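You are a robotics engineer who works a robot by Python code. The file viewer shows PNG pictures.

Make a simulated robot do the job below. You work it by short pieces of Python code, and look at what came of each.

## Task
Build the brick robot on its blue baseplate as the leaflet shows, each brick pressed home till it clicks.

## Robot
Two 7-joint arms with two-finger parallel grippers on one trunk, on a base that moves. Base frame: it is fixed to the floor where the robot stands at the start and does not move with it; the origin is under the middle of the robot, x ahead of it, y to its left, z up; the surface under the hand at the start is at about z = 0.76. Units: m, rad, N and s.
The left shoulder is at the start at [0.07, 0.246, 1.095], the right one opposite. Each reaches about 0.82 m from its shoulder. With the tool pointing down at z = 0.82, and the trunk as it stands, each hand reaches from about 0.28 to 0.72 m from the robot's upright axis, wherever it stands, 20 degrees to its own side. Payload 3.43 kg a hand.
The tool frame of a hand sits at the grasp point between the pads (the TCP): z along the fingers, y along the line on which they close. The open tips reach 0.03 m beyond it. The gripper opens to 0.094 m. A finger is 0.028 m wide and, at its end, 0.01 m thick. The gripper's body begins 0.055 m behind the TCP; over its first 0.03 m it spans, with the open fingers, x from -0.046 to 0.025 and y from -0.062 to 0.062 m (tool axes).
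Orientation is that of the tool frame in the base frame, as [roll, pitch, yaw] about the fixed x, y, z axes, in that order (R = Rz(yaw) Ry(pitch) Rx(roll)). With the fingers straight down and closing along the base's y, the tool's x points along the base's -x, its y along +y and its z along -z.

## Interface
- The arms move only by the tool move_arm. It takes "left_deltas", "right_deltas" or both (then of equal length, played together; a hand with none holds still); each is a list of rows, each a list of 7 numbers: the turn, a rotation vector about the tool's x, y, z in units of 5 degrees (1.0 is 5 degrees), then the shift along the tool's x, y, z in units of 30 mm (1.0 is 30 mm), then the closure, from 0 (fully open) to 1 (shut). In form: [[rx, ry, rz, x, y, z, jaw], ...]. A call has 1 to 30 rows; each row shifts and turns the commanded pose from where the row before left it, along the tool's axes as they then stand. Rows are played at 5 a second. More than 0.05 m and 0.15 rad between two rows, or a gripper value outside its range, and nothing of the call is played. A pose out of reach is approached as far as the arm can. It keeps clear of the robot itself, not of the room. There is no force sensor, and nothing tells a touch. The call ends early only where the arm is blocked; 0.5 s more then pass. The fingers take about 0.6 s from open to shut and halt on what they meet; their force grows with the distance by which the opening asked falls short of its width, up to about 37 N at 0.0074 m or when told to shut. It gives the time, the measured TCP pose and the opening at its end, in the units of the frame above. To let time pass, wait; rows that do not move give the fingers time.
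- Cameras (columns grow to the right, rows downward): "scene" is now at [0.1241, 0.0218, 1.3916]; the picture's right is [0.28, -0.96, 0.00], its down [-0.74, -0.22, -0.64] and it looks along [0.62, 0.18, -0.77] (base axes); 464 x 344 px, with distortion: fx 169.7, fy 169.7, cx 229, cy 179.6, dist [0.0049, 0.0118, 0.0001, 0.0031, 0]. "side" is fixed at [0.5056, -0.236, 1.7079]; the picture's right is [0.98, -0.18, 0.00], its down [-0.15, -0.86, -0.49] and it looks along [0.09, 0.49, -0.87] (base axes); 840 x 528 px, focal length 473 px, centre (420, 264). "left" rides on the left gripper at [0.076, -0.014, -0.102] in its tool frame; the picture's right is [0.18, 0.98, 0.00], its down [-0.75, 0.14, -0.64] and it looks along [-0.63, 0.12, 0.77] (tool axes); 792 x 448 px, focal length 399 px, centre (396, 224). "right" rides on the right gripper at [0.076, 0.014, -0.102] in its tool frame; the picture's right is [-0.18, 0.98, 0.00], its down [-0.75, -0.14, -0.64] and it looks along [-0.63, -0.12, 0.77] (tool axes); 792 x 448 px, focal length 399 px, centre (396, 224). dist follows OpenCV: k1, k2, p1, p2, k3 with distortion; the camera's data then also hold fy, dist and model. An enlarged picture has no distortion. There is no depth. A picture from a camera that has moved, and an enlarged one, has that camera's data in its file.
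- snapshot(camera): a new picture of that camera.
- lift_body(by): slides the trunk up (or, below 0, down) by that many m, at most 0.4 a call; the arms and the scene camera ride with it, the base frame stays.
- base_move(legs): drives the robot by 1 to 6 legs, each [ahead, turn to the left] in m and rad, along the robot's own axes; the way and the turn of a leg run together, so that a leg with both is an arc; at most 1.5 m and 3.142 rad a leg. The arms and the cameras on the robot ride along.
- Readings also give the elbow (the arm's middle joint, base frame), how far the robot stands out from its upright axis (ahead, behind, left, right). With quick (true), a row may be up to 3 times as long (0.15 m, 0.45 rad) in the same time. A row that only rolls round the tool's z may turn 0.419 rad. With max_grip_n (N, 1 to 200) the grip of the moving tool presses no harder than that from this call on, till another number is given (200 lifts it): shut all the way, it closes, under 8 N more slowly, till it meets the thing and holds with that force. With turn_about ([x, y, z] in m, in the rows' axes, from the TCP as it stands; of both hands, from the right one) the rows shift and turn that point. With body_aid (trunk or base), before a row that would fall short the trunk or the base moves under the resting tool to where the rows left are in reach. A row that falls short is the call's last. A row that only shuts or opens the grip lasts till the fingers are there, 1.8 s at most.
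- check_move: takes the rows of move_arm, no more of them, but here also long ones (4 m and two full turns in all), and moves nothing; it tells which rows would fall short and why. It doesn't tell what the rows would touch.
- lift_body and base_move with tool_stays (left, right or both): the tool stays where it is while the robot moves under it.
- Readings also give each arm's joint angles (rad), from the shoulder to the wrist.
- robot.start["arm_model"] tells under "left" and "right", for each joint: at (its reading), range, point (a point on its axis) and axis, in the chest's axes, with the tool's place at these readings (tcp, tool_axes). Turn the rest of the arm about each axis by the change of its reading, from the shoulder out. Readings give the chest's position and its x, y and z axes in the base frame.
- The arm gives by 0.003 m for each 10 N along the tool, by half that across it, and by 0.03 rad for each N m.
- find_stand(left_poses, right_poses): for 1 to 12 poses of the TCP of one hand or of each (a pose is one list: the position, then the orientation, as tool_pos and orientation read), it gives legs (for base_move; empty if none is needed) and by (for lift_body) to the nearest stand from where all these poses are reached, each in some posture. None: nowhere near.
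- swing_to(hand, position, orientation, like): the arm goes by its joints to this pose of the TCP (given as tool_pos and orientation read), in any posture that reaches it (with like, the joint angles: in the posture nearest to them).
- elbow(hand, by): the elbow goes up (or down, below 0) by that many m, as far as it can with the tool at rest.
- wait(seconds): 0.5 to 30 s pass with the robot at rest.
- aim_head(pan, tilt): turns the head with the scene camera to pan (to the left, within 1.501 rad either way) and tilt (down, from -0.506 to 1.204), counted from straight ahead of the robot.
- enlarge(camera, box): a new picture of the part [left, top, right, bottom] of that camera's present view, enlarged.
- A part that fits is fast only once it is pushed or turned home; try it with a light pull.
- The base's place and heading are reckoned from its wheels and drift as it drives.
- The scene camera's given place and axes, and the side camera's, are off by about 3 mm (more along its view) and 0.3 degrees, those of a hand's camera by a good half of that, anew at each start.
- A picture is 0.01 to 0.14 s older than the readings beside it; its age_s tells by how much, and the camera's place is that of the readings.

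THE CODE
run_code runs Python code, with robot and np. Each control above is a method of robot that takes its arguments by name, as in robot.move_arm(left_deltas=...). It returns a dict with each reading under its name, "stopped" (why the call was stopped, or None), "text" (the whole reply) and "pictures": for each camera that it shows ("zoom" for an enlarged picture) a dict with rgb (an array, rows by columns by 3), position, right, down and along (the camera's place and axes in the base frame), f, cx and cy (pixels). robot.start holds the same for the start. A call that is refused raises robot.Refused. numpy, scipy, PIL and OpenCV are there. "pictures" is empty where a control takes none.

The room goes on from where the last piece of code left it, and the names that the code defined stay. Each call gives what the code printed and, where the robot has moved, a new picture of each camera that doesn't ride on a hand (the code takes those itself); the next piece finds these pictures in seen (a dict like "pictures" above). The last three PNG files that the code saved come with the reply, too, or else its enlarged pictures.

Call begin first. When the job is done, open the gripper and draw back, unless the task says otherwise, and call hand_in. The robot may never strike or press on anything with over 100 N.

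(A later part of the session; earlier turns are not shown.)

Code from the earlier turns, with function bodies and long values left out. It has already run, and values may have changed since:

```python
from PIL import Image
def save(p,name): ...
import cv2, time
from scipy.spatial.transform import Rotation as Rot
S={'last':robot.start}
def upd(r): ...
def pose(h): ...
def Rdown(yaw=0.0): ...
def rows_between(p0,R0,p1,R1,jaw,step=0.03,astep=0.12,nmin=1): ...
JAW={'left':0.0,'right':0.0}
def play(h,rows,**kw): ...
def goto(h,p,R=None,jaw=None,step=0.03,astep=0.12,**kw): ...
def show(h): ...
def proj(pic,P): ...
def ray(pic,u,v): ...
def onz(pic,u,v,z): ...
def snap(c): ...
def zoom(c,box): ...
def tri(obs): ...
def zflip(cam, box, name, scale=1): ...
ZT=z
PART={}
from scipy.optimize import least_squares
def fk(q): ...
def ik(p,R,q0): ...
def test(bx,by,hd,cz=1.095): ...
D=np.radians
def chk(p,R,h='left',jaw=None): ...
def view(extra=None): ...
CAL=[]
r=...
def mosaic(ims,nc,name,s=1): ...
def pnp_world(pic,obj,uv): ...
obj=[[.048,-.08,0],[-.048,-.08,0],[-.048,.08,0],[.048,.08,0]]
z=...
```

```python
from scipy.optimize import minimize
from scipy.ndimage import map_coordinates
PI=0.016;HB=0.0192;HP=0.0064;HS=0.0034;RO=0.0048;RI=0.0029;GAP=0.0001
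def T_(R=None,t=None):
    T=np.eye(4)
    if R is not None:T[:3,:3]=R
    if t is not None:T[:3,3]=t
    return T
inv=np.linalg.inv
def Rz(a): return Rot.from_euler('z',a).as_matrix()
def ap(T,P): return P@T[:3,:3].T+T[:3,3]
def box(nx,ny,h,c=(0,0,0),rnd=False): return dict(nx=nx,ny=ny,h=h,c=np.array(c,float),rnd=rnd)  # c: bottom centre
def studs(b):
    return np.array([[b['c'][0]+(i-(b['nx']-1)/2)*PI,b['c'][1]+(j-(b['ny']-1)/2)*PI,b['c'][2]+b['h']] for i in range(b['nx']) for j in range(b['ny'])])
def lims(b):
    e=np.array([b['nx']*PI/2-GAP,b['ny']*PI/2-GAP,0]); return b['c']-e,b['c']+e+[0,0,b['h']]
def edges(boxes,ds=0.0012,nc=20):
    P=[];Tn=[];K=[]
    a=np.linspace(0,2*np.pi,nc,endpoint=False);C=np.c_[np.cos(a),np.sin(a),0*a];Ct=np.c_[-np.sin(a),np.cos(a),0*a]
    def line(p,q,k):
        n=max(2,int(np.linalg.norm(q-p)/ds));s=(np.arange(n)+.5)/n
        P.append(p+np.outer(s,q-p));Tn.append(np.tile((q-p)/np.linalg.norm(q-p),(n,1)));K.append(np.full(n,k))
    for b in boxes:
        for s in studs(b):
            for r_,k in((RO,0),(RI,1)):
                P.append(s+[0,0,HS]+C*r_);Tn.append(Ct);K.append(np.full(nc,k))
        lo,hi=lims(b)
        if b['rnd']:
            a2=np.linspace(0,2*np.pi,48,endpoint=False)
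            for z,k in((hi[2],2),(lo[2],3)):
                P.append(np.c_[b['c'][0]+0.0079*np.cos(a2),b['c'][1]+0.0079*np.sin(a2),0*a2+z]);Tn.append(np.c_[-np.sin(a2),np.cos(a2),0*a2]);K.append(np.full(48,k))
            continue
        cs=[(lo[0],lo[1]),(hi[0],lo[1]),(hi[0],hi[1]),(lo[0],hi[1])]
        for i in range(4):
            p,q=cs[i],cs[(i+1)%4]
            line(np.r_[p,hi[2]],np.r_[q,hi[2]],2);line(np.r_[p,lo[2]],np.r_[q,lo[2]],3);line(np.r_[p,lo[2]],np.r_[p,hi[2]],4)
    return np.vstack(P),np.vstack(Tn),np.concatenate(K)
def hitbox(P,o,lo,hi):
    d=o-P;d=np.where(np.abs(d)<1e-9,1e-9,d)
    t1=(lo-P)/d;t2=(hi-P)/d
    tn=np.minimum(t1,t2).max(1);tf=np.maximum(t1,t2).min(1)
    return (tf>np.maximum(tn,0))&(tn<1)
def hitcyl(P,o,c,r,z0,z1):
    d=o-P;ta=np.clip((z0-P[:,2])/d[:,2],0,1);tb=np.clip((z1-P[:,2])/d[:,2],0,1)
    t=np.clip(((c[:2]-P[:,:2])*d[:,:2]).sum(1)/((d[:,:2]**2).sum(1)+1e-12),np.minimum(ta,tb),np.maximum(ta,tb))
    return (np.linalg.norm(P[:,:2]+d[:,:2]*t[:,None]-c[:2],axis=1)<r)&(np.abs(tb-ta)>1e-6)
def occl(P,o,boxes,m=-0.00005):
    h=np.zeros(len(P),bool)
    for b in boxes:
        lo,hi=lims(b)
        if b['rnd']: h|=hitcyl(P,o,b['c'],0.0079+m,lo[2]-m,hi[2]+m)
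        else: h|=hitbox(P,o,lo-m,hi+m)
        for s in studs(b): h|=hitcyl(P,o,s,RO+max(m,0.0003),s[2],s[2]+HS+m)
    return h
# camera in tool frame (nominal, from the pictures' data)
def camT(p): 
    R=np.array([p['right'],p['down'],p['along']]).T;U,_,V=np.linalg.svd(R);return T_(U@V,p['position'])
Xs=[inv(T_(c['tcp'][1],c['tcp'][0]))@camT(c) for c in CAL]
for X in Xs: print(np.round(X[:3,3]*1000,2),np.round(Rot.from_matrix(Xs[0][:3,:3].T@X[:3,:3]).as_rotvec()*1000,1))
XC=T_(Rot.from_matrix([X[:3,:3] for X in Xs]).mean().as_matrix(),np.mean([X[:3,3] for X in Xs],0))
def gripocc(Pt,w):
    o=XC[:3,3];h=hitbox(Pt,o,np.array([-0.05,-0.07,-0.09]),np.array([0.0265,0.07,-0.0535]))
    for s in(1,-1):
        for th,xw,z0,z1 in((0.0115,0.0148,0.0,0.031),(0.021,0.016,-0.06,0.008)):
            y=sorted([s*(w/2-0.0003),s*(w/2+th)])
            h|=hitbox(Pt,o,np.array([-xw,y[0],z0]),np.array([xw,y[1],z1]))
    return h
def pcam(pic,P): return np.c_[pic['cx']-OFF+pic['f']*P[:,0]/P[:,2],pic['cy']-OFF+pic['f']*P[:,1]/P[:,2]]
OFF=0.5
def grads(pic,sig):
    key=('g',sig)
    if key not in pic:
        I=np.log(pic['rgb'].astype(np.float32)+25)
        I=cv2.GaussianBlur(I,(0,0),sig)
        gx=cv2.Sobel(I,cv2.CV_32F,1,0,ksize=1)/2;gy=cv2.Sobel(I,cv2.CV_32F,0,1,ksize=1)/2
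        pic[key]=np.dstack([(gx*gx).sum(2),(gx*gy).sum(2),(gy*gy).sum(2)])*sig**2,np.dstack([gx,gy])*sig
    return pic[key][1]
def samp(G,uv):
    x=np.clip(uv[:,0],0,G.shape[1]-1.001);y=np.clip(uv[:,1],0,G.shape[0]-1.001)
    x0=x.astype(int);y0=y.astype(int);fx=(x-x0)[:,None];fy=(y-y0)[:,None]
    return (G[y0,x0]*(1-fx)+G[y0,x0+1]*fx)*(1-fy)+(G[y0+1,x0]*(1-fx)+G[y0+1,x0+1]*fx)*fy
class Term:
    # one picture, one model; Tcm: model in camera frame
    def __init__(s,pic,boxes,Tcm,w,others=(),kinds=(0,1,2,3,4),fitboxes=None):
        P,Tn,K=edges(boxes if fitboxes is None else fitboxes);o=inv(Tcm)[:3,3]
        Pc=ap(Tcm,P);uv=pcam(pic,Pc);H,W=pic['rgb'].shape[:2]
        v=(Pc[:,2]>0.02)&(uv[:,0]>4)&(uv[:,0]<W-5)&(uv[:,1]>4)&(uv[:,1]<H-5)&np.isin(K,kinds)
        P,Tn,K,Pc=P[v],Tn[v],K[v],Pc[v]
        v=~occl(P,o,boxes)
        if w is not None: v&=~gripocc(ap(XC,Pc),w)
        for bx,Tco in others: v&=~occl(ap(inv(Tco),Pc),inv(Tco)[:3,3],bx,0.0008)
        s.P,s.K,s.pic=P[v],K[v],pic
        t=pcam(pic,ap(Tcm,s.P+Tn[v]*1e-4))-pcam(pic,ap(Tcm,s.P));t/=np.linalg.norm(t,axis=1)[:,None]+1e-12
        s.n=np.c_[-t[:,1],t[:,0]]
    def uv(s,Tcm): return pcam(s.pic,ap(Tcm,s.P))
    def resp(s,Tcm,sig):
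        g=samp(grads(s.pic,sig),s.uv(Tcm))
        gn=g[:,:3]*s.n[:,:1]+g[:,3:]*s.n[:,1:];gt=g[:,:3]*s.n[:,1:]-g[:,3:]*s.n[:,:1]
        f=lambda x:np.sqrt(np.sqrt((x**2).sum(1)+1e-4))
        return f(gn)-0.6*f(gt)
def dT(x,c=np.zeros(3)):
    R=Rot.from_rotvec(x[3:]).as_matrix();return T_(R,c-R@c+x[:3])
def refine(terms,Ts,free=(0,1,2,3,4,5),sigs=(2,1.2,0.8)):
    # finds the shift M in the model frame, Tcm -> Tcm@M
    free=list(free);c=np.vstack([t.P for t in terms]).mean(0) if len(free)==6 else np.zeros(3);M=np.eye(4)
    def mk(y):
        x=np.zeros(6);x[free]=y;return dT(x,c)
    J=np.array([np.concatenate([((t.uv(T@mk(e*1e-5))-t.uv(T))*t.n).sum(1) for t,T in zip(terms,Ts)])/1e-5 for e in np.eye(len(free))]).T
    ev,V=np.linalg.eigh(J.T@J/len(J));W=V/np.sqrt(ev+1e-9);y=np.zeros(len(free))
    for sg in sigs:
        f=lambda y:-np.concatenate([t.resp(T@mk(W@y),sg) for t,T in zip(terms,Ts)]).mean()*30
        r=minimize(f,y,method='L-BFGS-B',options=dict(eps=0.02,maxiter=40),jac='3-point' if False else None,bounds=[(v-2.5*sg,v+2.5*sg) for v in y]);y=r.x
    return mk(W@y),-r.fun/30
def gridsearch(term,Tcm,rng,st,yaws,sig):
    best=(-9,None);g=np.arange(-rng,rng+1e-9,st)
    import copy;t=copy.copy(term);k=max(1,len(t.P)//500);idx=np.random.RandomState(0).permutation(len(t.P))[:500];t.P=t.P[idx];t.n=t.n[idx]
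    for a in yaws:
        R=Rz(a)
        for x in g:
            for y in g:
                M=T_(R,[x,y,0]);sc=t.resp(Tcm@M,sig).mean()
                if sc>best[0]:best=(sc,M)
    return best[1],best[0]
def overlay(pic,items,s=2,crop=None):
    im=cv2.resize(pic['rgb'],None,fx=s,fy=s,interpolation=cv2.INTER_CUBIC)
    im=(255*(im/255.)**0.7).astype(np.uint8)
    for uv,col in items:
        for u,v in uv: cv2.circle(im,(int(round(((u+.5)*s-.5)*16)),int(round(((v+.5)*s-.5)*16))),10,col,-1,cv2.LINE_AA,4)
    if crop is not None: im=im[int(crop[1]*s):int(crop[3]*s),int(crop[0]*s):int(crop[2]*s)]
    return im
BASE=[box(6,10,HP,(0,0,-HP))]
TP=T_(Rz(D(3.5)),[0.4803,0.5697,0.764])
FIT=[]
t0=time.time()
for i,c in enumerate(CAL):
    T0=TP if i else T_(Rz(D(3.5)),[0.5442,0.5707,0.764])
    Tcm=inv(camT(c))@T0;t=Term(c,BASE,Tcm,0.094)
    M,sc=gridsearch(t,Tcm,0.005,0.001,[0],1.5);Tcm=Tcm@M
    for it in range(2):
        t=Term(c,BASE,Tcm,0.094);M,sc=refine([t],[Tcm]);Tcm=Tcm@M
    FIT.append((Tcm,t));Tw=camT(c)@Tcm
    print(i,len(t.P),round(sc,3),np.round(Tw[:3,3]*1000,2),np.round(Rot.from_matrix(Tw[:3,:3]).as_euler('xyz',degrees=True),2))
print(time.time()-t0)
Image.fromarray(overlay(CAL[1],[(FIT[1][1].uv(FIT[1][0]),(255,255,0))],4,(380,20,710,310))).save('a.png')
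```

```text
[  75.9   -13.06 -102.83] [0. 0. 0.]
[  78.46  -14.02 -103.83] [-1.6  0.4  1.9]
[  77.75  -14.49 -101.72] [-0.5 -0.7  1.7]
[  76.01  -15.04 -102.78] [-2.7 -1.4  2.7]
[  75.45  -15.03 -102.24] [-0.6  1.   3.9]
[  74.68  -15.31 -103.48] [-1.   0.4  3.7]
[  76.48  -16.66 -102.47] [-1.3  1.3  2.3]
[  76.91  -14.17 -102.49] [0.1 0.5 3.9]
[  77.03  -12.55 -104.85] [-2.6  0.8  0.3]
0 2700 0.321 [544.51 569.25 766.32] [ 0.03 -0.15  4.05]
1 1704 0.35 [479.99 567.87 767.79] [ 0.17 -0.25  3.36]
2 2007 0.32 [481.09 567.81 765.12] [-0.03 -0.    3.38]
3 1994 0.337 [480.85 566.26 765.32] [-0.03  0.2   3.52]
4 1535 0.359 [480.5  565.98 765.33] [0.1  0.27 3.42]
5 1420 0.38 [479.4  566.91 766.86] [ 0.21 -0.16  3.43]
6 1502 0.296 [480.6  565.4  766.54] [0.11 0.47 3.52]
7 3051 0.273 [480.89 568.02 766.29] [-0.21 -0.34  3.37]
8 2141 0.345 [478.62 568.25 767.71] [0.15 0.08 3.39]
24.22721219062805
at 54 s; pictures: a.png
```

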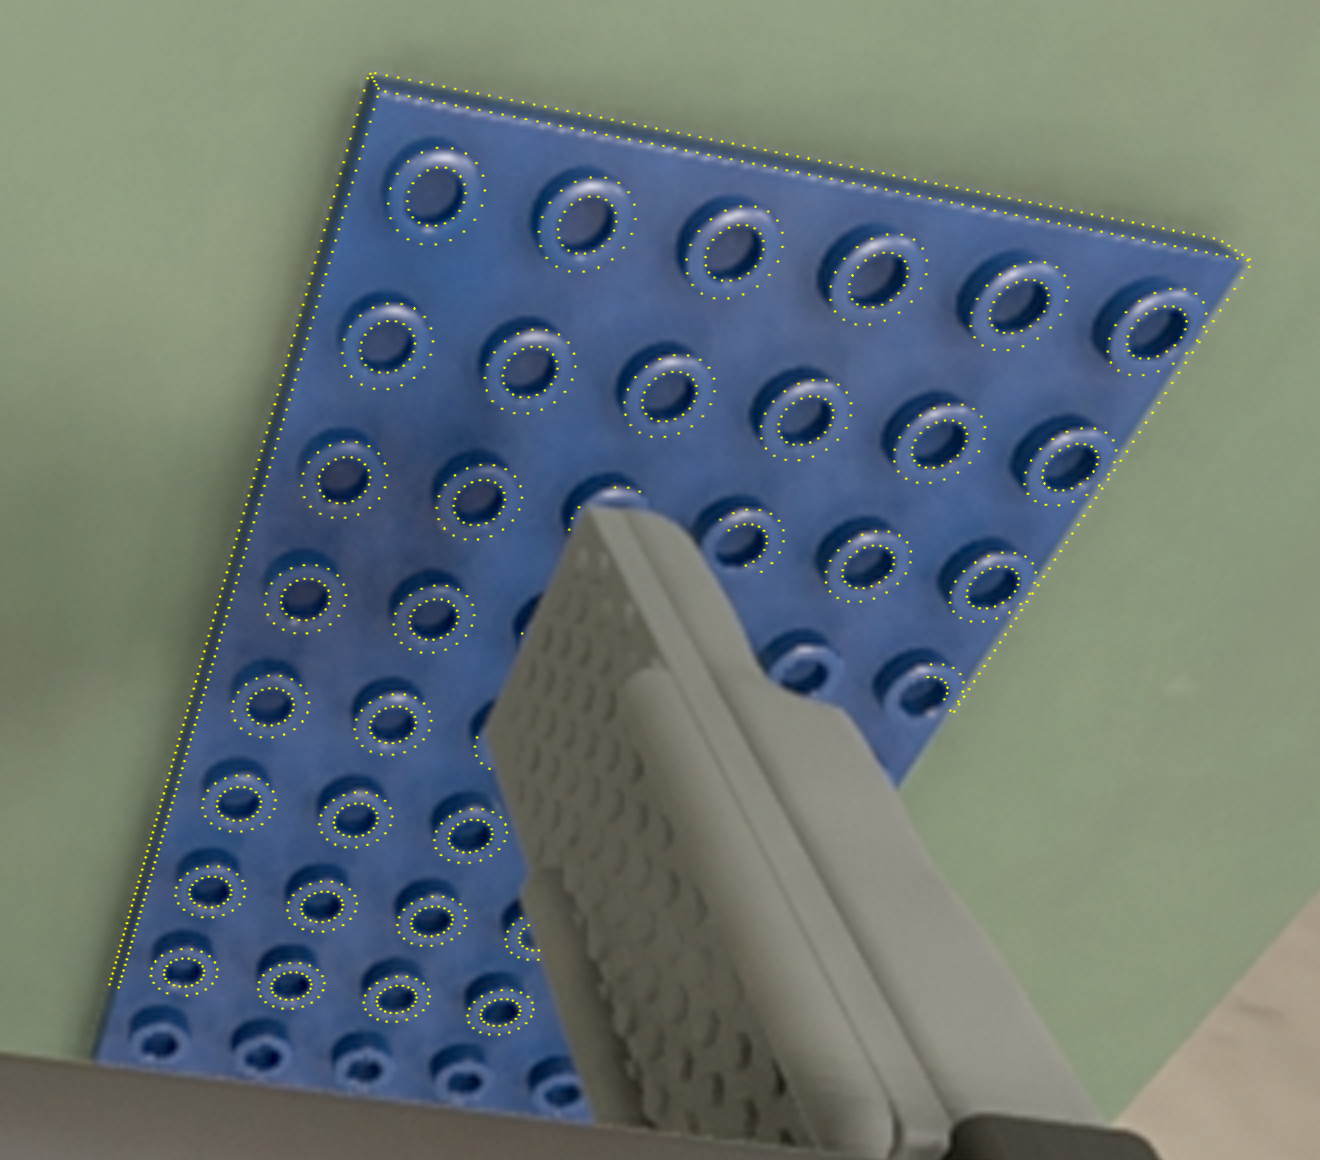

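```python
def lg(T): return np.r_[T[:3,3],Rot.from_matrix(T[:3,:3]).as_rotvec()]
def handeye(Ts,Fs,X0):
    def f(x):
        X=X0@dT(x[:6]);P=TP@dT(x[6:]);out=[]
        for T,F in zip(Ts,Fs):
            e=lg(inv(T)@P@inv(F)@inv(X));out.append(np.r_[e[:3]*1000,e[3:]*300])
        return np.concatenate(out)
    s=least_squares(f,np.zeros(12));X=X0@dT(s.x[:6]);P=TP@dT(s.x[6:])
    print('X',np.round(X[:3,3]*1000,2),np.round(s.x[3:6]*1000,1),'P',np.round(P[:3,3]*1000,2),np.round(Rot.from_matrix(P[:3,:3]).as_euler('xyz',degrees=True),2))
    print(np.round(s.fun.reshape(-1,6)/[1,1,1,.3,.3,.3],2));return X,P
Fs=[f[0] for f in FIT[1:]]
X1,P1=handeye([T_(c['tcp'][1],c['tcp'][0]) for c in CAL[1:]],Fs,XC)
X2,P2=handeye([camT(c)@inv(XC) for c in CAL[1:]],Fs,XC)
```

```text
X [  77.89  -13.43 -219.1 ] [-3.  -0.2  3. ] P [480.01 568.95 882.88] [0.13 0.02 3.3 ]
[[ 0.23 -0.6   0.71 -2.47  2.83 -1.71]
 [ 0.47  0.09  0.05  1.35  1.33 -0.69]
 [-0.46  0.55 -1.12 -0.01 -2.03  2.82]
 [ 0.31  0.16 -0.59 -2.81  0.93  0.57]
 [-0.81 -0.55  0.14  4.71  2.27  0.82]
 [ 0.54  0.41  0.38  0.7  -5.22  0.82]
 [-0.57 -0.46  1.35 -4.96 -1.95 -0.03]
 [ 0.3   0.41 -0.91  3.48  1.85 -2.59]]
X [  78.22  -14.97 -243.62] [-3.   6.8 -5.8] P [479.52 566.63 907.4 ] [ 0.13 -0.01  3.93]
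[[-0.56 -0.15  1.57 -2.2   3.37 -1.14]
 [ 0.14 -0.11 -1.27  0.2   0.55 -0.71]
 [ 0.07 -0.06 -1.19 -1.13 -0.8   1.64]
 [-0.1  -0.28 -1.38 -2.19 -0.04 -0.03]
 [-0.62 -0.32  0.6   4.77  1.98  0.05]
 [ 0.43  1.13 -0.12  1.07 -5.65  1.68]
 [-0.11 -0.25  0.73 -3.75 -3.27 -0.96]
 [ 0.77  0.02  1.06  3.23  3.87 -0.54]]
at 54 s; pictures: none, as the robot has not moved
```

```python
XC0=XC.copy()
XC=T_(X1[:3,:3],[X1[0,3],X1[1,3],-0.1027])
def Ttool(): p,R=pose('left'); return T_(R,p)
def fitbase(c,Tcm,boxes=None,w=None,others=(),grid=0.004,fitboxes=None):
    boxes=BASE if boxes is None else boxes
    w=S['last']['left_grip_width'] if w is None else w
    if grid:
        t=Term(c,boxes,Tcm,w,others,fitboxes=fitboxes);M,sc=gridsearch(t,Tcm,grid,0.001,[0],1.5);Tcm=Tcm@M
    for it in range(2):
        t=Term(c,boxes,Tcm,w,others,fitboxes=fitboxes);M,sc=refine([t],[Tcm],sigs=(2,1.2,0.8) if it==0 else (0.8,));Tcm=Tcm@M
    return Tcm,sc,t
TP=T_(Rz(D(3.35)),[0.480,0.569,0.7664])
def rel(d=(0,0,0),rv=(0,0,0),jaw=None,n=1,**kw):
    if jaw is not None: JAW['left']=jaw
    row=[float(x) for x in list(np.array(rv)/n/D(5))+list(np.array(d)/n/0.03)+[JAW['left']]]
    return play('left',[row]*n,**kw)
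goto('left',[0.483,0.51,0.87],Rdown(D(93.4)));upd(robot.wait(seconds=0.5));show('left')
def toolinplate():
    c=view();F,sc,t=fitbase(c,inv(Ttool()@XC)@TP,grid=0.003);return inv(F)@inv(XC)
A=toolinplate()
for d,rv in [((0,0,0),(0,0,0)),((.001,0,0),(0,0,0)),((0,.001,0),(0,0,0)),((-.0005,-.0005,0),(0,0,0)),((0,0,.01),(0,0,0)),((0,0,.01),(0,0,0)),((0,0,0),(0,0,.01)),((0,0,0),(0,.01,0)),((0,0,-.02),(0,0,0))]:
    T0=Ttool();rel(d,rv);upd(robot.wait(seconds=0.5));B=toolinplate()
    print(d,rv,'cam',np.round(lg(inv(A)@B)*1000,2),'read',np.round(lg(inv(T0)@Ttool())*1000,1));A=B
c=view()
for (u,v),y in [((529,147),.0471),((502,205),.0471),((265,102),-.0471),((266,165),-.0471)]:
    d=XC[:3,:3]@np.array([(u-396)/399.4,(v-224)/399.4,1]);print(np.round((XC[:3,3]+d*(y-XC[1,3])/d[1])*1000,1))
```

```text
left [0.4834 0.5091 0.8706] [-3.136  0.007 -1.506] 0.0942 [2.334, 0.935, -1.817, 1.834, 1.592, -1.285, 0.065] t 55.7
(0, 0, 0) (0, 0, 0) cam [-0.08  0.06  0.08 -0.02 -0.36 -0.37] read [-0.1  0.1  0.  -0.  -0.  -2. ]
(0.001, 0, 0) (0, 0, 0) cam [ 0.83 -0.56 -0.14 -0.17  1.53 -0.12] read [ 0.7 -0.9 -0.4 -0.   0.  -0. ]
(0, 0.001, 0) (0, 0, 0) cam [-0.5   1.24  0.22  0.43 -0.27  0.25] read [-0.8  1.5  1.3 -0.   0.  -0. ]
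(-0.0005, -0.0005, 0) (0, 0, 0) cam [-0.02  0.01 -0.06 -0.24  0.37 -0.03] read [-0.  0. -0. -0.  0. -0.]
(0, 0, 0.01) (0, 0, 0) cam [-0.06 -0.3  10.3  -0.26  0.51 -0.26] read [-0.7  0.5  9.6 -0.   0.  -0. ]
(0, 0, 0.01) (0, 0, 0) cam [-0.11  0.02  9.64 -0.49  1.51  0.12] read [ 1.5 -1.  10.9 -0.   0.  -0. ]
(0, 0, 0) (0, 0, 0.01) cam [-0.04 -0.13  0.09 -0.4   0.43  8.78] read [-0.1 -0.1  0.2 -0.9 -1.9 12. ]
(0, 0, 0) (0, 0.01, 0) cam [-0.38 -0.08  0.16 -3.93 11.26 -0.39] read [-0.4 -0.1  0.1 -2.  15.  -3.1]
(0, 0, -0.02) (0, 0, 0) cam [ 5.300e-01 -2.000e-02 -2.042e+01  7.600e-01 -1.350e+00  5.100e-01] read [ -0.6   1.4 -20.3  -0.   -0.    0. ]
[16.  47.1 25.9]
[-11.5  47.1  26.7]
[ 14.8 -47.1  28.3]
[ -9.9 -47.1  27.2]
at 65 s; pictures: scene, side
```

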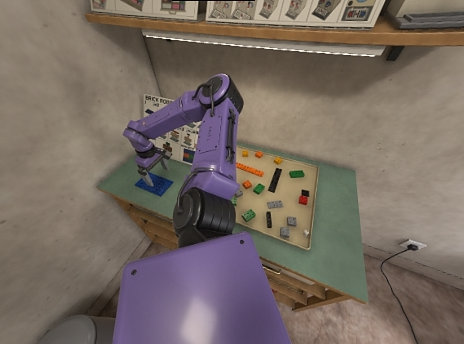

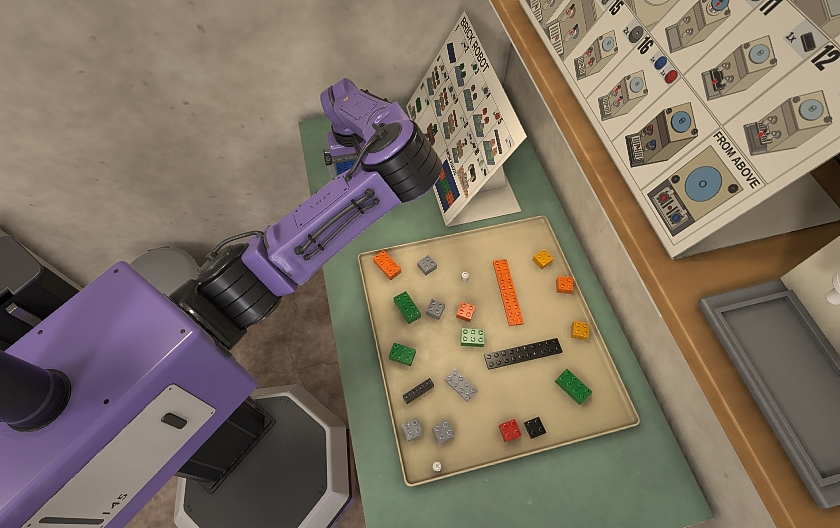

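```python
ZF=0.763
for k,p in PART.items():
    nx,ny=p['dim'];psi=p['yaw']-np.pi/2
    if p['dim']==(2,3): nx,ny=3,2;psi=p['yaw']
    p['box']=[box(nx,ny,HB if p['t']=='B' else HP,rnd=(nx==ny==1))];p['psi']=psi;p['xy']=p['c'][:2].copy();p['in']=True
RIM=np.array([onz(ZT,u/2,v/2,0.775)[:2] for u,v in [(322,178),(1005,36),(1356,797),(500,1030)]]);print(RIM)
goto('left',[0.52,0.40,0.96],Rdown(D(70)))
goto('left',[0.66,0.10,0.97],Rdown(D(20)));upd(robot.wait(seconds=0.5));show('left')
c=view();its=[]
for k,p in PART.items():
    Tcm=inv(Ttool()@XC)@T_(Rz(p['psi']),[*(p['xy']+[-0.005,0.005]),ZF]);t=Term(c,p['box'],Tcm,0.094)
    if len(t.P)<60: continue
    M,sc=gridsearch(t,Tcm,0.012,0.0015,[0],1.2);Tcm=Tcm@M
    t=Term(c,p['box'],Tcm,0.094);M,sc=refine([t],[Tcm],free=(0,1,5),sigs=(1.2,.8));Tcm=Tcm@M
    Tw=Ttool()@XC@Tcm;print(k,len(t.P),round(sc,2),np.round(p['xy'],3),np.round((Tw[:2,3]-p['xy'])*1000,1),round(np.degrees(np.arctan2(Tw[1,0],Tw[0,0])-p['psi']),1))
    its.append((t.uv(Tcm),(255,0,255)))
Image.fromarray(overlay(c,its,2)).save('a.png')
```

```text
[[ 0.46367294  0.33589903]
 [ 0.92093676  0.36449196]
 [ 0.95270453 -0.13489141]
 [ 0.49432354 -0.16431629]]
left [0.658  0.0981 0.9715] [ 3.14   0.005 -2.8  ] 0.0942 [2.548, -0.23, -1.014, 2.135, 1.075, -1.161, 0.11] t 71.3
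or24 263 0.35 [0.525 0.293] [-2.2 12.4] 1.2
gyA 364 0.28 [0.614 0.277] [-0.4 13.8] 3.9
orP 1292 0.31 [0.778 0.183] [ 3.1 15.7] 361.2
orA 21 0.39 [0.903 0.174] [ 5.2 18.8] 364.3
gyB 349 0.25 [0.612 0.167] [ 1.4 12.3] 362.1
orB 364 0.28 [0.674 0.149] [ 2.7 13.3] 360.1
gr23A 483 0.24 [0.675 0.09 ] [ 2.7 12.4] 0.8
yeB 202 0.3 [0.901 0.066] [ 6.4 16.3] 361.0
bkP 975 0.37 [0.771 0.041] [ 5.5 13.2] 0.9
gr24B 122 0.28 [ 0.847 -0.044] [ 7.3 15.5] -0.9
bk22 217 0.38 [ 0.751 -0.105] [ 7.9 11.8] 2.1
at 71 s; pictures: scene, side, a.png
```

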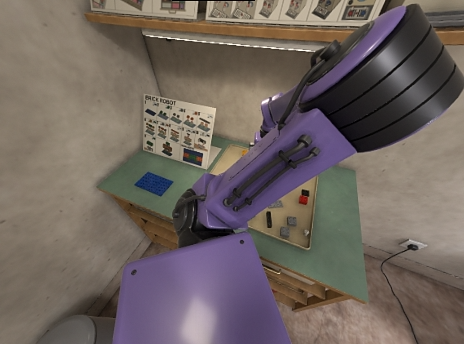

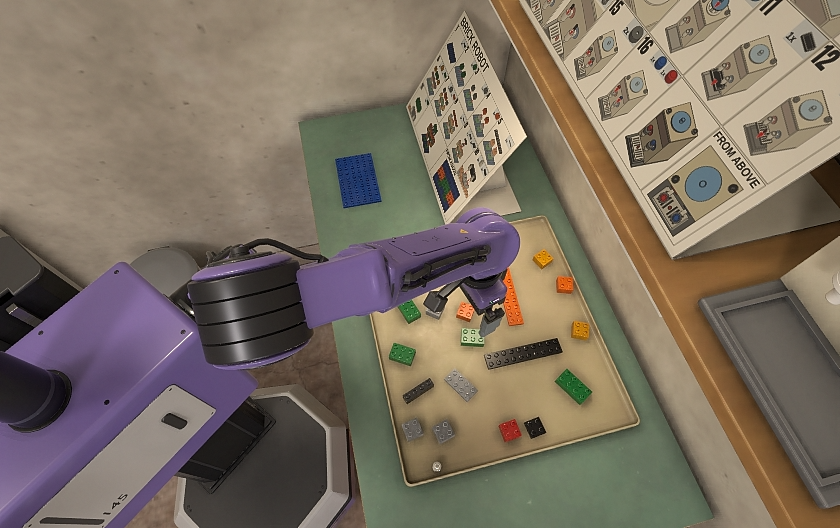

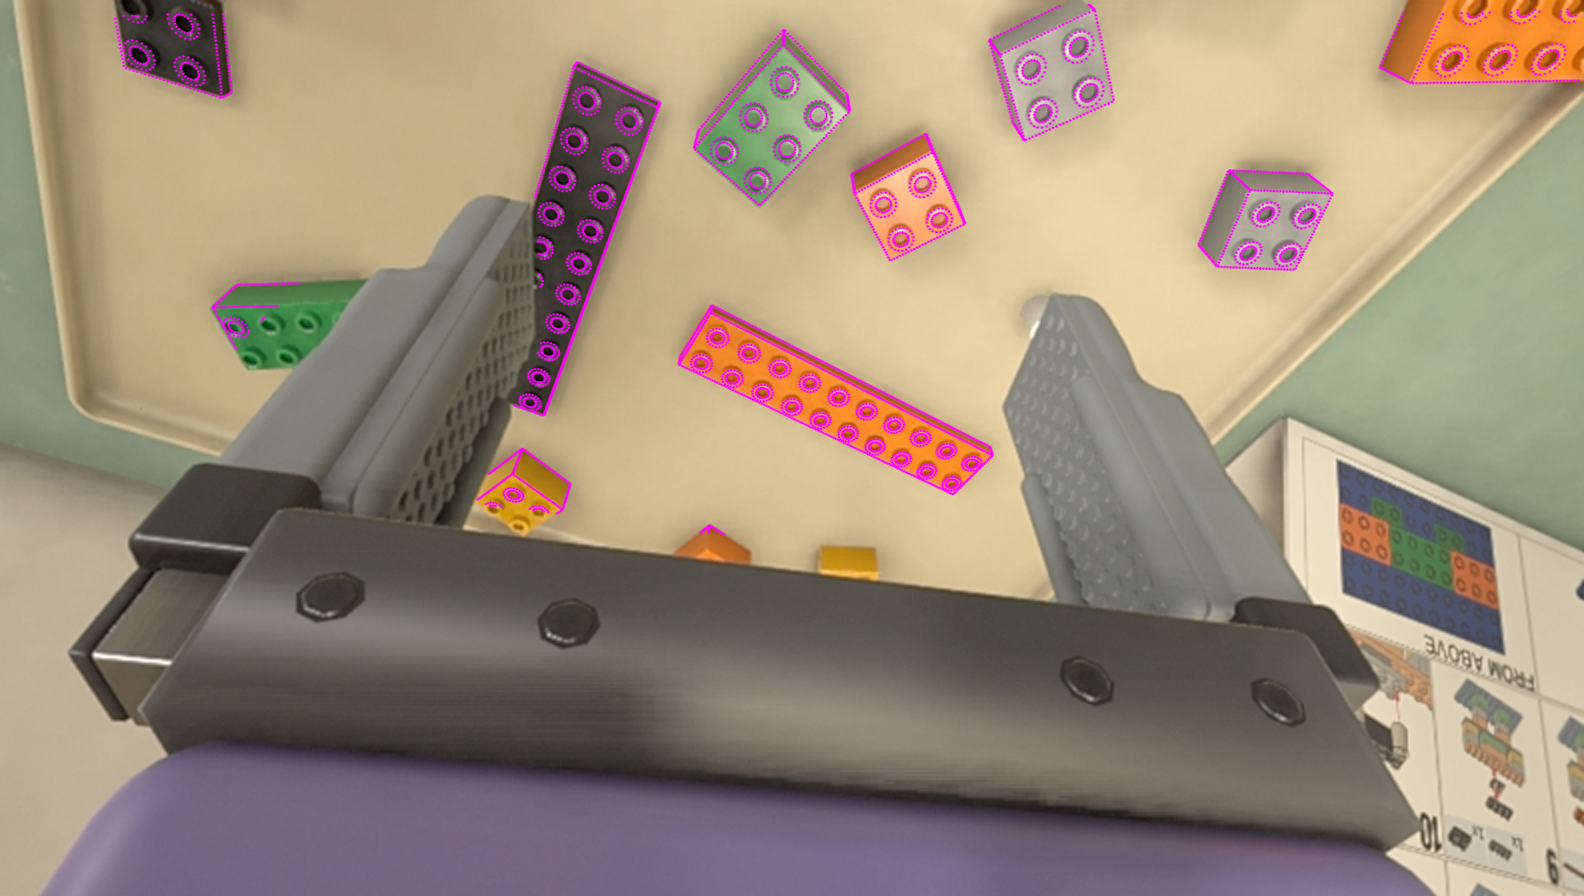

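```python
def fix(xy): return xy+np.array([0.0027-0.021*(xy[1]-0.12)+0.008*(xy[0]-0.67),0.0127+0.018*(xy[0]-0.67)])
for k,p in PART.items(): p['xy']=fix(p['c'][:2]);p['psi']+=D(1.1)
RIM=np.array([fix(x) for x in RIM])
def rectpts(c,psi,hx,hy,ds=0.002):
    xs=np.linspace(-hx,hx,int(2*hx/ds)+2);ys=np.linspace(-hy,hy,int(2*hy/ds)+2)
    P=np.array([[x,y] for x in xs for y in ys]);return P@Rz(psi)[:2,:2].T+c
def clearance(k,psi,wopen):
    p=PART[k];F=np.vstack([rectpts(p['xy']+Rz(psi)[:2,0]*s*(wopen/2+0.0055),psi,0.0055,0.014) for s in(1,-1)]);best=(1,'')
    for j,q in PART.items():
        if j==k or not q['in']:continue
        b=q['box'][0];L=np.abs((F-q['xy'])@Rz(q['psi'])[:2,:2])-[b['nx']*.008,b['ny']*.008]
        d=np.linalg.norm(np.maximum(L,0),axis=1).min();best=min(best,(d,j))
    for i in range(4):
        a,b=RIM[i],RIM[(i+1)%4];n=np.array([b[1]-a[1],a[0]-b[0]]);n/=np.linalg.norm(n)
        best=min(best,(((F-a)@n).min()-0.006,'rim'))
    return round(best[0]*1000,1),best[1]
def wrap(a): return (a+np.pi)%(2*np.pi)-np.pi
def options(k):
    p=PART[k];b=p['box'][0];n=4 if b['nx']==b['ny'] else 2
    return [(round(np.degrees(wrap(p['psi']+i*2*np.pi/n+np.pi/2)),1),clearance(k,p['psi']+i*2*np.pi/n,b['nx']*PI+0.014)) for i in range(n)]
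for k in PART: print(k,np.round(PART[k]['xy'],3),[o for o in options(k) if -70<o[0]<150])
def jawfor(w): return float(np.clip(1-w/0.0942,0,1))
def settle(s=0.5): return upd(robot.wait(seconds=s))
def yawof(R): return np.arctan2(-R[1,0],-R[0,0])
def hover(k,yaw,h=0.045):
    p=PART[k];b=p['box'][0];n=4 if b['nx']==b['ny'] else 2
    if b['rnd']: p['psi']=D(yaw)-np.pi/2
    else:
        cand=[p['psi']+i*2*np.pi/n for i in range(n)];p['psi']=min(cand,key=lambda a:abs(wrap(a+np.pi/2-D(yaw))))
    R=Rdown(p['psi']+np.pi/2);tip=0.007 if p['t']=='B' else 0.001
    p['tip']=tip;tgt=np.r_[p['xy'],ZF+tip+0.03+h]+R[:,0]*0.008
    for q in (np.r_[tgt[:2],0.93],tgt):
        r=chk(q,R)
        if 'every row' not in r['text']: print(r['text']);return
        goto('left',q,R,jaw=0.0 if b['nx']>2 else jawfor(0.075))
    settle();show('left')
def fitpart(k,Tcm=None,rng=0.006,name='a.png',free=(0,1,2,5)):
    p=PART[k];c=view();w=S['last']['left_grip_width']
    if Tcm is None: Tcm=inv(Ttool()@XC)@T_(Rz(p['psi']),[*p['xy'],ZF])
    rnd=p['box'][0]['rnd']
    t=Term(c,p['box'],Tcm,w);M,sc=gridsearch(t,Tcm,rng,0.001,[0] if rnd else D(np.array([-2.5,0,2.5])),1.5);Tcm=Tcm@M
    for it in range(2):
        t=Term(c,p['box'],Tcm,w);M,sc=refine([t],[Tcm],free=[f for f in free if not(rnd and f==5)],sigs=(2,1.2,.8) if it==0 else (.8,));Tcm=Tcm@M
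    Tw=Ttool()@XC@Tcm;p['xy']=Tw[:2,3].copy();p['psi']=np.arctan2(Tw[1,0],Tw[0,0]);p['Tcm']=Tcm
    print('fit',k,len(t.P),round(sc,2),'world',np.round(Tw[:3,3],4),round(np.degrees(p['psi']),1),'in tool',np.round((XC@Tcm)[:3,3]*1000,1))
    S['ov']=overlay(c,[(t.uv(Tcm),(255,0,255))],2,(200,0,600,300))
    if name: Image.fromarray(S['ov']).save(name)
    return Tcm
hover('gr23A',77);fitpart('gr23A')
```

```text
or24 [0.523 0.303] [(np.float64(-59.2), (np.float64(13.3), 'rim')), (np.float64(120.8), (np.float64(13.3), 'rim'))]
gyA [0.613 0.288] [(np.float64(-65.3), (np.float64(23.1), 'or24')), (np.float64(24.7), (np.float64(25.8), 'rim')), (np.float64(114.7), (np.float64(23.1), 'or24'))]
whA [0.692 0.246] [(np.float64(91.1), (np.float64(38.0), 'gyA')), (np.float64(1.1), (np.float64(36.1), 'orB'))]
orP [0.78  0.198] [(np.float64(88.8), (np.float64(50.2), 'orB'))]
yeA [0.878 0.262] [(np.float64(-61.1), (np.float64(10.2), 'rim')), (np.float64(28.9), (np.float64(19.9), 'orA')), (np.float64(118.9), (np.float64(10.2), 'rim'))]
orA [0.907 0.19 ] [(np.float64(-15.6), (np.float64(-0.8), 'rim')), (np.float64(74.4), (np.float64(-12.6), 'rim'))]
gr24A [0.553 0.192] [(np.float64(-67.6), (np.float64(10.3), 'gyB')), (np.float64(112.4), (np.float64(10.3), 'gyB'))]
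gyB [0.613 0.179] [(np.float64(-35.4), (np.float64(6.7), 'gr24A')), (np.float64(54.6), (np.float64(3.8), 'gr24A')), (np.float64(144.6), (np.float64(6.7), 'gr24A'))]
orB [0.676 0.162] [(np.float64(-29.6), (np.float64(5.1), 'gr23A')), (np.float64(60.4), (np.float64(11.7), 'gyB'))]
gr23A [0.678 0.103] [(np.float64(77.1), (np.float64(12.6), 'bkP'))]
yeB [0.906 0.082] [(np.float64(-20.7), (np.float64(6.2), 'rim')), (np.float64(69.3), (np.float64(-3.2), 'rim'))]
gr23B [0.529 0.091] [(np.float64(62.8), (np.float64(-1.8), 'rim'))]
bkP [0.776 0.055] [(np.float64(3.9), (np.float64(27.9), 'orP'))]
bk14 [0.549 0.012] [(np.float64(24.0), (np.float64(22.9), 'gyC'))]
gyP [0.636 0.012] [(np.float64(-54.6), (np.float64(22.5), 'bk14')), (np.float64(125.4), (np.float64(22.5), 'bk14'))]
gr24B [ 0.854 -0.028] [(np.float64(-56.6), (np.float64(46.0), 'bkP')), (np.float64(123.4), (np.float64(46.0), 'bkP'))]
gyC [ 0.527 -0.058] [(np.float64(13.9), (np.float64(7.8), 'rim')), (np.float64(103.9), (np.float64(-8.7), 'rim'))]
gyD [ 0.584 -0.071] [(np.float64(18.1), (np.float64(18.9), 'whB')), (np.float64(108.1), (np.float64(1.4), 'gyC'))]
red [ 0.709 -0.089] [(np.float64(8.0), (np.float64(7.8), 'rim')), (np.float64(98.0), (np.float64(0.0), 'bk22'))]
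bk22 [ 0.759 -0.091] [(np.float64(10.0), (np.float64(1.7), 'rim')), (np.float64(100.0), (np.float64(0.0), 'red'))]
whB [ 0.561 -0.13 ] [(np.float64(91.1), (np.float64(-1.9), 'rim')), (np.float64(1.1), (np.float64(-13.1), 'rim'))]
left [0.6777 0.0955 0.8436] [ 3.138  0.    -1.793] 0.0942 [2.224, -0.07, -0.895, 2.059, 1.36, -0.939, 0.846] t 75.4
fit gr23A 442 0.33 world [0.6787 0.1023 0.7622] -13.2 in tool [-6.9  0.3 81.4]
at 75 s; pictures: scene, side, a.png
```

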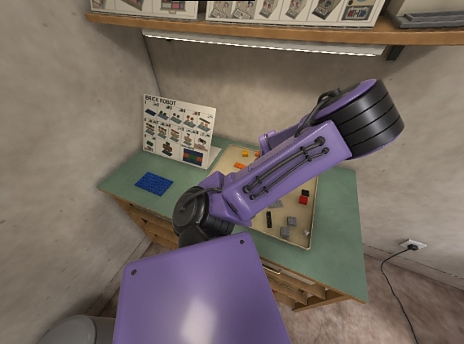

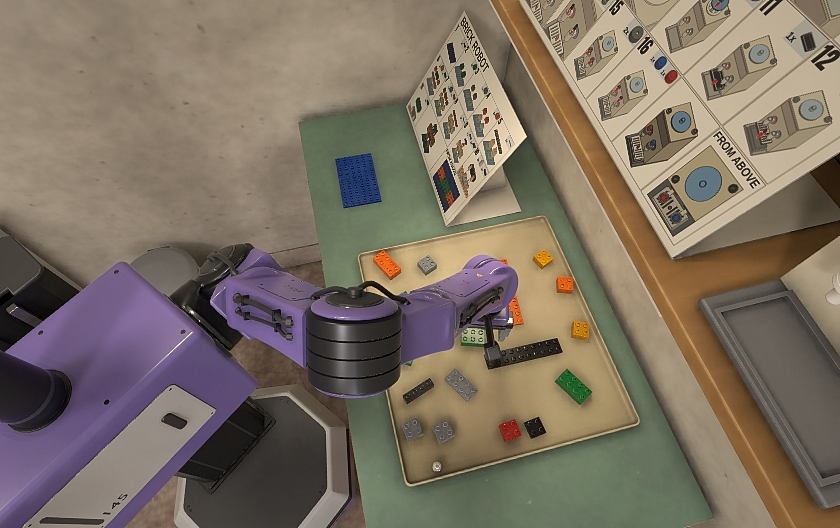

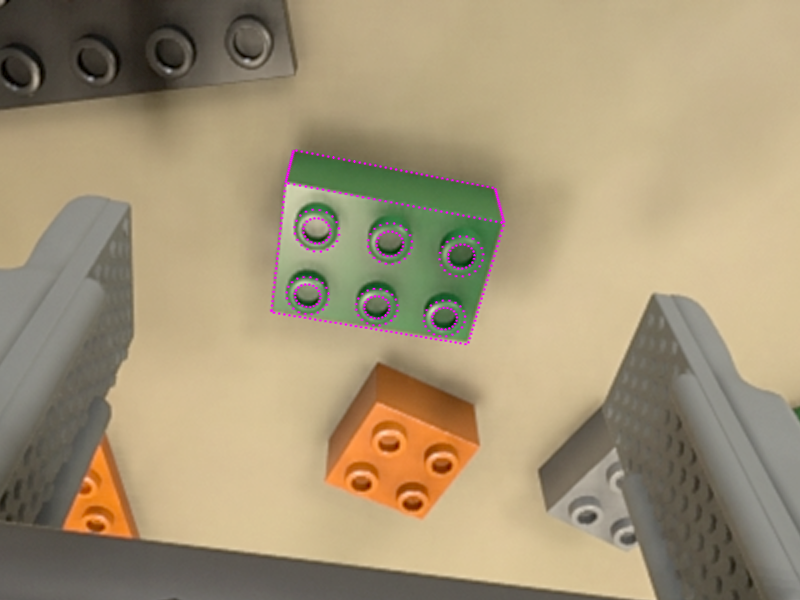

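```python
def relT(T,jaw=None,step=0.02,**kw):
    if jaw is not None: JAW['left']=jaw
    return play('left',rows_between(np.zeros(3),np.eye(3),T[:3,3],T[:3,:3],JAW['left'],step,0.1),**kw)
def Gof(tip,off=(0,0),h=0): return T_(Rdown(np.pi/2),[off[0],off[1],tip+0.03+h])
def approach(k,extra=0.014,off=(0,0),h=0.02):
    p=PART[k];w=p['box'][0]['nx']*PI+extra
    Tt=XC@p['Tcm']@Gof(p['tip'],off,h);relT(Tt,jaw=jawfor(w));rel(n=2);settle()
    return fitpart(k,inv(XC)@inv(Tt)@XC@p['Tcm'],rng=0.002)
def descend(k,off=(0,0)):
    p=PART[k]
    Tt=XC@p['Tcm']@Gof(p['tip'],off);r=relT(Tt,step=0.008);settle()
    return fitpart(k,inv(XC)@inv(Tt)@XC@p['Tcm'],rng=0.001)
def close(k,lift=0.04):
    p=PART[k];r=rel(jaw=1.0);rel(n=2);show('left')
    r=rel((0,0,-lift),n=4);settle();show('left');p['in']=False
def fithand(k,name='b.png',T0=None,rng=0.002):
    p=PART[k];w=p['box'][0]['nx']*PI;rnd=p['box'][0]['rnd']
    if T0 is None:
        T0=XC@p['Tcm'];T0=T_(inv(Gof(0))[:3,:3],[T0[0,3],S.get('y0',0),T0[2,3]]);T0=inv(XC)@T0
    c=zoom('left',[240,20,560,260]) if p['box'][0]['ny']<=4 else view()
    k_=c['f']/399.4;Tcm=T0
    t=Term(c,p['box'],Tcm,w);M,sc=gridsearch(t,Tcm,rng,0.0005,[0],1.5*k_);Tcm=Tcm@M
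    for it in range(2):
        t=Term(c,p['box'],Tcm,w);M,sc=refine([t],[Tcm],free=(0,1,2) if rnd else (0,1,2,3,4,5),sigs=(3,2,1.2) if it==0 else (1.2,));Tcm=Tcm@M
    p['H']=Tcm;E=lg(XC@Tcm@Gof(0,h=-0.03))
    print('hand',k,len(t.P),round(sc,2),'pos mm',np.round(E[:3]*1000,2),'rot deg',np.round(np.degrees(E[3:]),2))
    if name: Image.fromarray(overlay(c,[(t.uv(Tcm),(255,0,255))],1.5)).save(name)
    return Tcm
approach('gr23A');descend('gr23A');close('gr23A');fithand('gr23A')
```

```text
fit gr23A 442 0.32 world [0.6781 0.1014 0.7629] -13.3 in tool [-0.6  0.2 57.1]
fit gr23A 442 0.32 world [0.6777 0.1021 0.7629] -13.3 in tool [ 0.7 -0.2 37.2]
left [0.6775 0.1029 0.7999] [-3.133e+00 -2.000e-03 -1.802e+00] 0.0466 [2.136, 0.019, -0.836, 2.025, 1.443, -0.838, 0.71] t 80.4
left [0.6771 0.1031 0.8396] [-3.135e+00 -1.000e-03 -1.801e+00] 0.0466 [2.213, -0.049, -0.904, 2.061, 1.386, -0.925, 0.791] t 82.3
hand gr23A 418 0.33 pos mm [ 0.91  0.38 36.97] rot deg [-0.12  0.45  0.03]
at 82 s; pictures: scene, side, a.png, b.png
```

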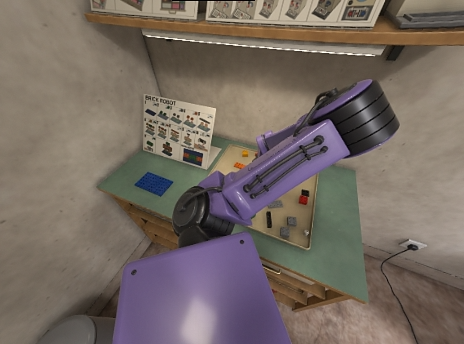

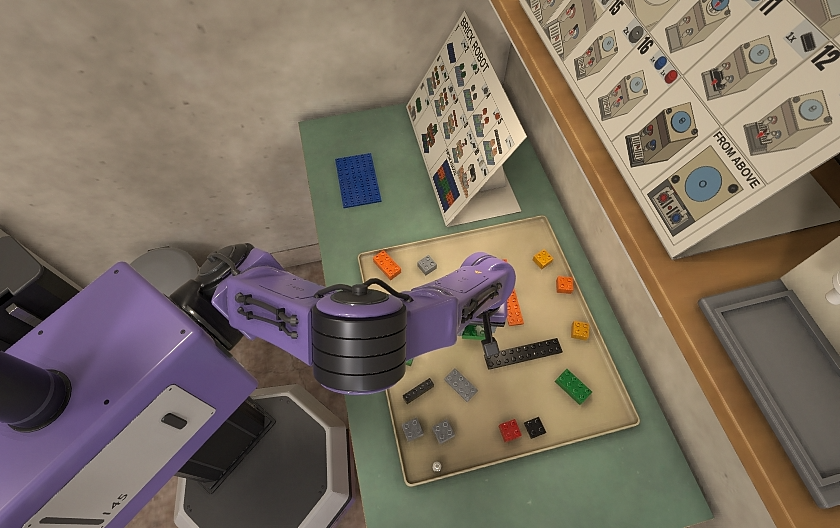

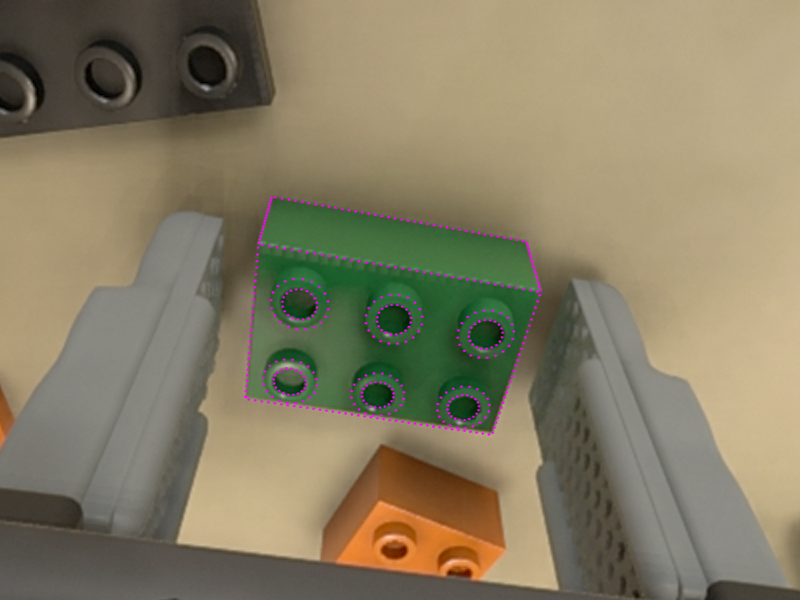

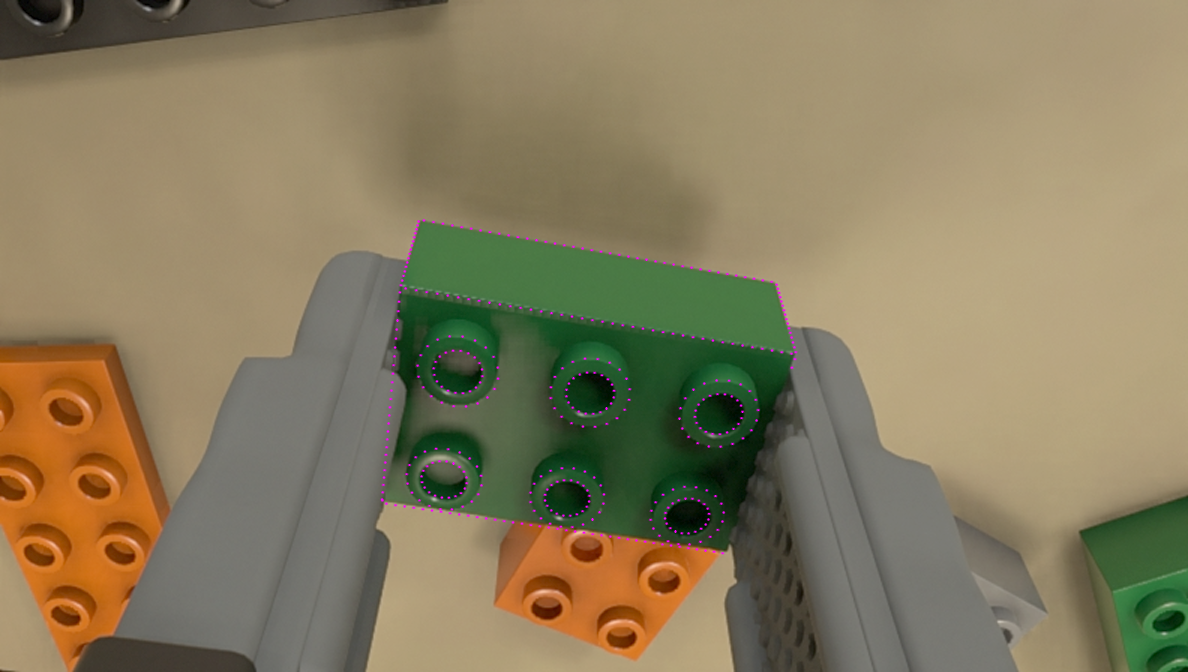

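```python
STRUCT=list(BASE)
def top(): return TP[2,3]+max(b['c'][2]+b['h'] for b in STRUCT)+HS
def tool_for(k,tgt,h,psi=0): return TP@T_(Rz(psi),np.array(tgt)+[0,0,h])@inv(XC@PART[k]['H'])
def safe_goto(q,R,**kw):
    r=chk(q,R)
    if 'every row' not in r['text']: raise RuntimeError(r['text'])
    r=goto('left',q,R,**kw)
    if r['stopped']: raise RuntimeError(r['stopped'])
    return r
def carry(k,tgt,h=0.03,psi=0):
    p,R=pose('left');zt=max(0.90,top()+0.037+0.03)
    safe_goto([p[0],p[1],max(0.90,p[2])],Rdown(yawof(R)))
    T=tool_for(k,tgt,h,psi);y1=yawof(T[:3,:3])
    safe_goto([0.60,0.30,zt],Rdown((yawof(R)+y1)/2))
    safe_goto([0.52,0.42,zt],Rdown(y1))
    safe_goto([T[0,3],T[1,3],max(zt,T[2,3])],T[:3,:3])
    safe_goto(T[:3,3],T[:3,:3],step=0.02);settle();show('left')
    S['tgt']=T_(Rz(psi),tgt);S['k']=k;S['F']=None
def measure(grid=0.0,name='a.png',hand=False,quiet=False):
    global TP
    k=S['k'];p=PART[k];c=view();w=p['box'][0]['nx']*PI
    Tcm=inv(Ttool()@XC)@TP if S['F'] is None else S['F']
    if hand:
        t=Term(c,p['box'],p['H'],w);M,sc=refine([t],[p['H']],free=(0,1,2) if p['box'][0]['rnd'] else (0,1,2,3,4,5),sigs=(1.2,.8));H=p['H']@M
    else: H=p['H']
    F,sc,t=fitbase(c,Tcm,STRUCT,w,[(p['box'],H)],grid)
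    S['F']=F;S['Hm']=H;TPn=Ttool()@XC@F;TP=T_(Rz(np.arctan2(TPn[1,0],TPn[0,0])),[TPn[0,3],TPn[1,3],0.7664])
    E=lg(inv(S['tgt'])@inv(F)@H);S['E']=E
    if not quiet: print('  err mm',np.round(E[:3]*1000,2),'deg',np.round(np.degrees(E[3:]),2),'| n',len(t.P),round(sc,2),'plate',np.round(TPn[:3,3],4),round(np.degrees(np.arctan2(TP[1,0],TP[0,0])),1),('slip '+str(np.round(lg(inv(p['H'])@H)[:3]*1000,2))) if hand else '')
    if name:
        th=Term(c,p['box'],H,w)
        Image.fromarray(overlay(c,[(t.uv(F),(255,255,0)),(th.uv(H),(255,0,255))],2,(150,0,650,310))).save(name)
    return E
def move_t(Tt,step=0.005):
    relT(Tt,step=step);settle();S['F']=inv(XC)@inv(Tt)@XC@S['F']
def correct(h,rot=True,gain=1.0):
    p=PART[S['k']];want=S['F']@S['tgt']@T_(None,[0,0,h]);H=p['H']
    if not rot: want=T_(H[:3,:3],H[:3,3]+gain*(want[:3,3]-H[:3,3]))
    move_t(XC@want@inv(H)@inv(XC))
carry('gr23A',(-0.008,0.032,0));measure(0.004)
```

```text
left [0.4716 0.601  0.8318] [-3.138  0.013 -1.514] 0.0466 [2.595, 1.262, -2.056, 1.421, 1.574, -1.309, 0.134] t 91.3
  err mm [ 0.92  0.64 29.27] deg [0.41 0.11 0.04] | n 758 0.32 plate [0.4804 0.5683 0.7656] 3.2
at 91 s; pictures: scene, side, a.png
```

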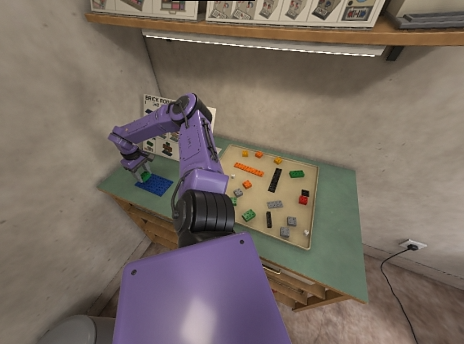

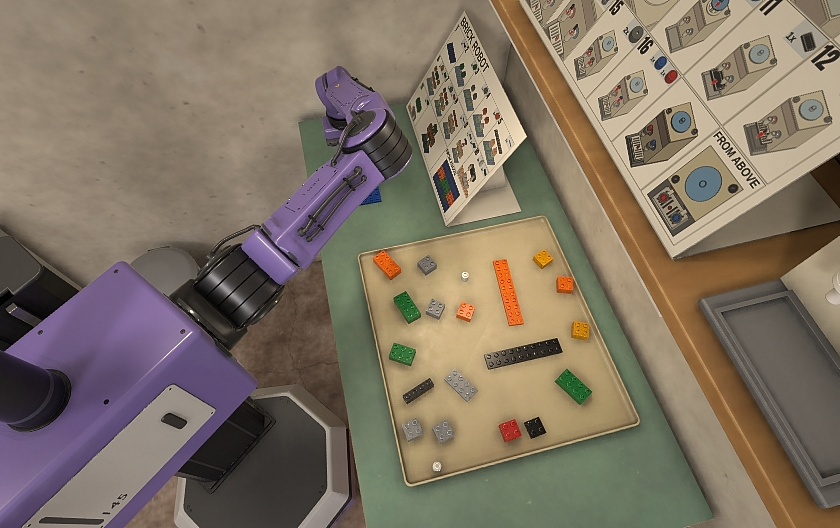

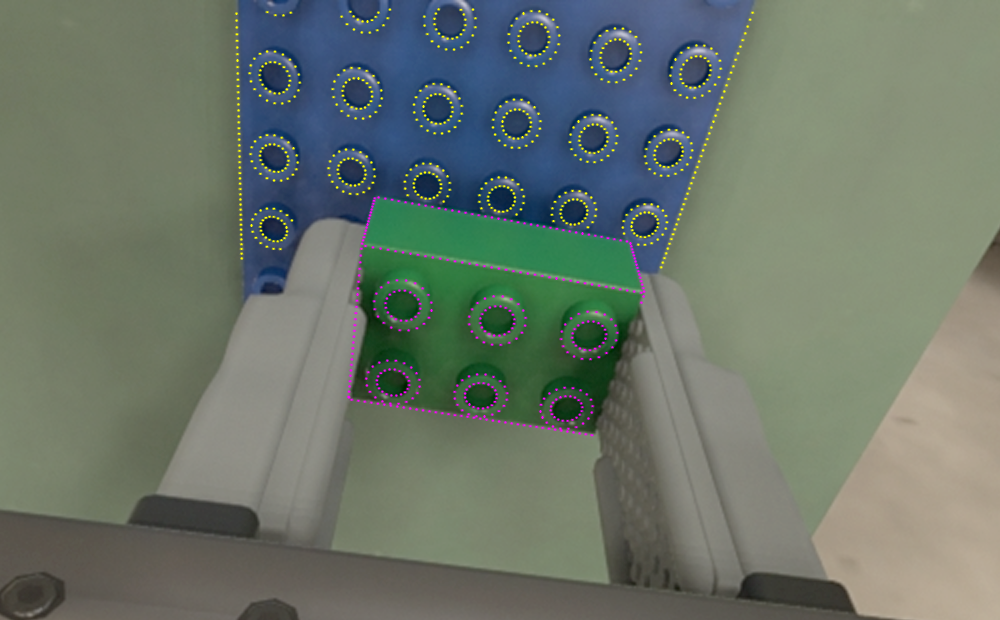

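```python
def align(h=0.006,tol=0.00035,n=6):
    for i in range(n):
        E=S['E']
        if i>0 and np.abs(E[:2]).max()<tol and abs(E[2]-h)<0.0012 and np.abs(E[3:5]).max()<D(0.5) and abs(E[5])<D(0.3): return True
        correct(h,rot=(np.abs(E[3:5]).max()>D(0.35) or abs(E[5])>D(0.2)) and i<4,gain=1.0 if i<3 else 0.7);measure()
    return False
correct(0.012);measure();print(align())
```

```text
err mm [ 0.24  0.46 11.49] deg [-0.1  -0.33 -0.04] | n 785 0.31 plate [0.4801 0.5688 0.766 ] 3.3 
  err mm [-0.14 -0.35  6.49] deg [-0.39 -0.39 -0.03] | n 833 0.31 plate [0.4796 0.5687 0.7657] 3.3 
  err mm [-0.24  0.18  5.93] deg [-0.    0.18 -0.03] | n 826 0.31 plate [0.48   0.5675 0.7662] 3.3 
True
at 96 s; pictures: scene, side, a.png
```

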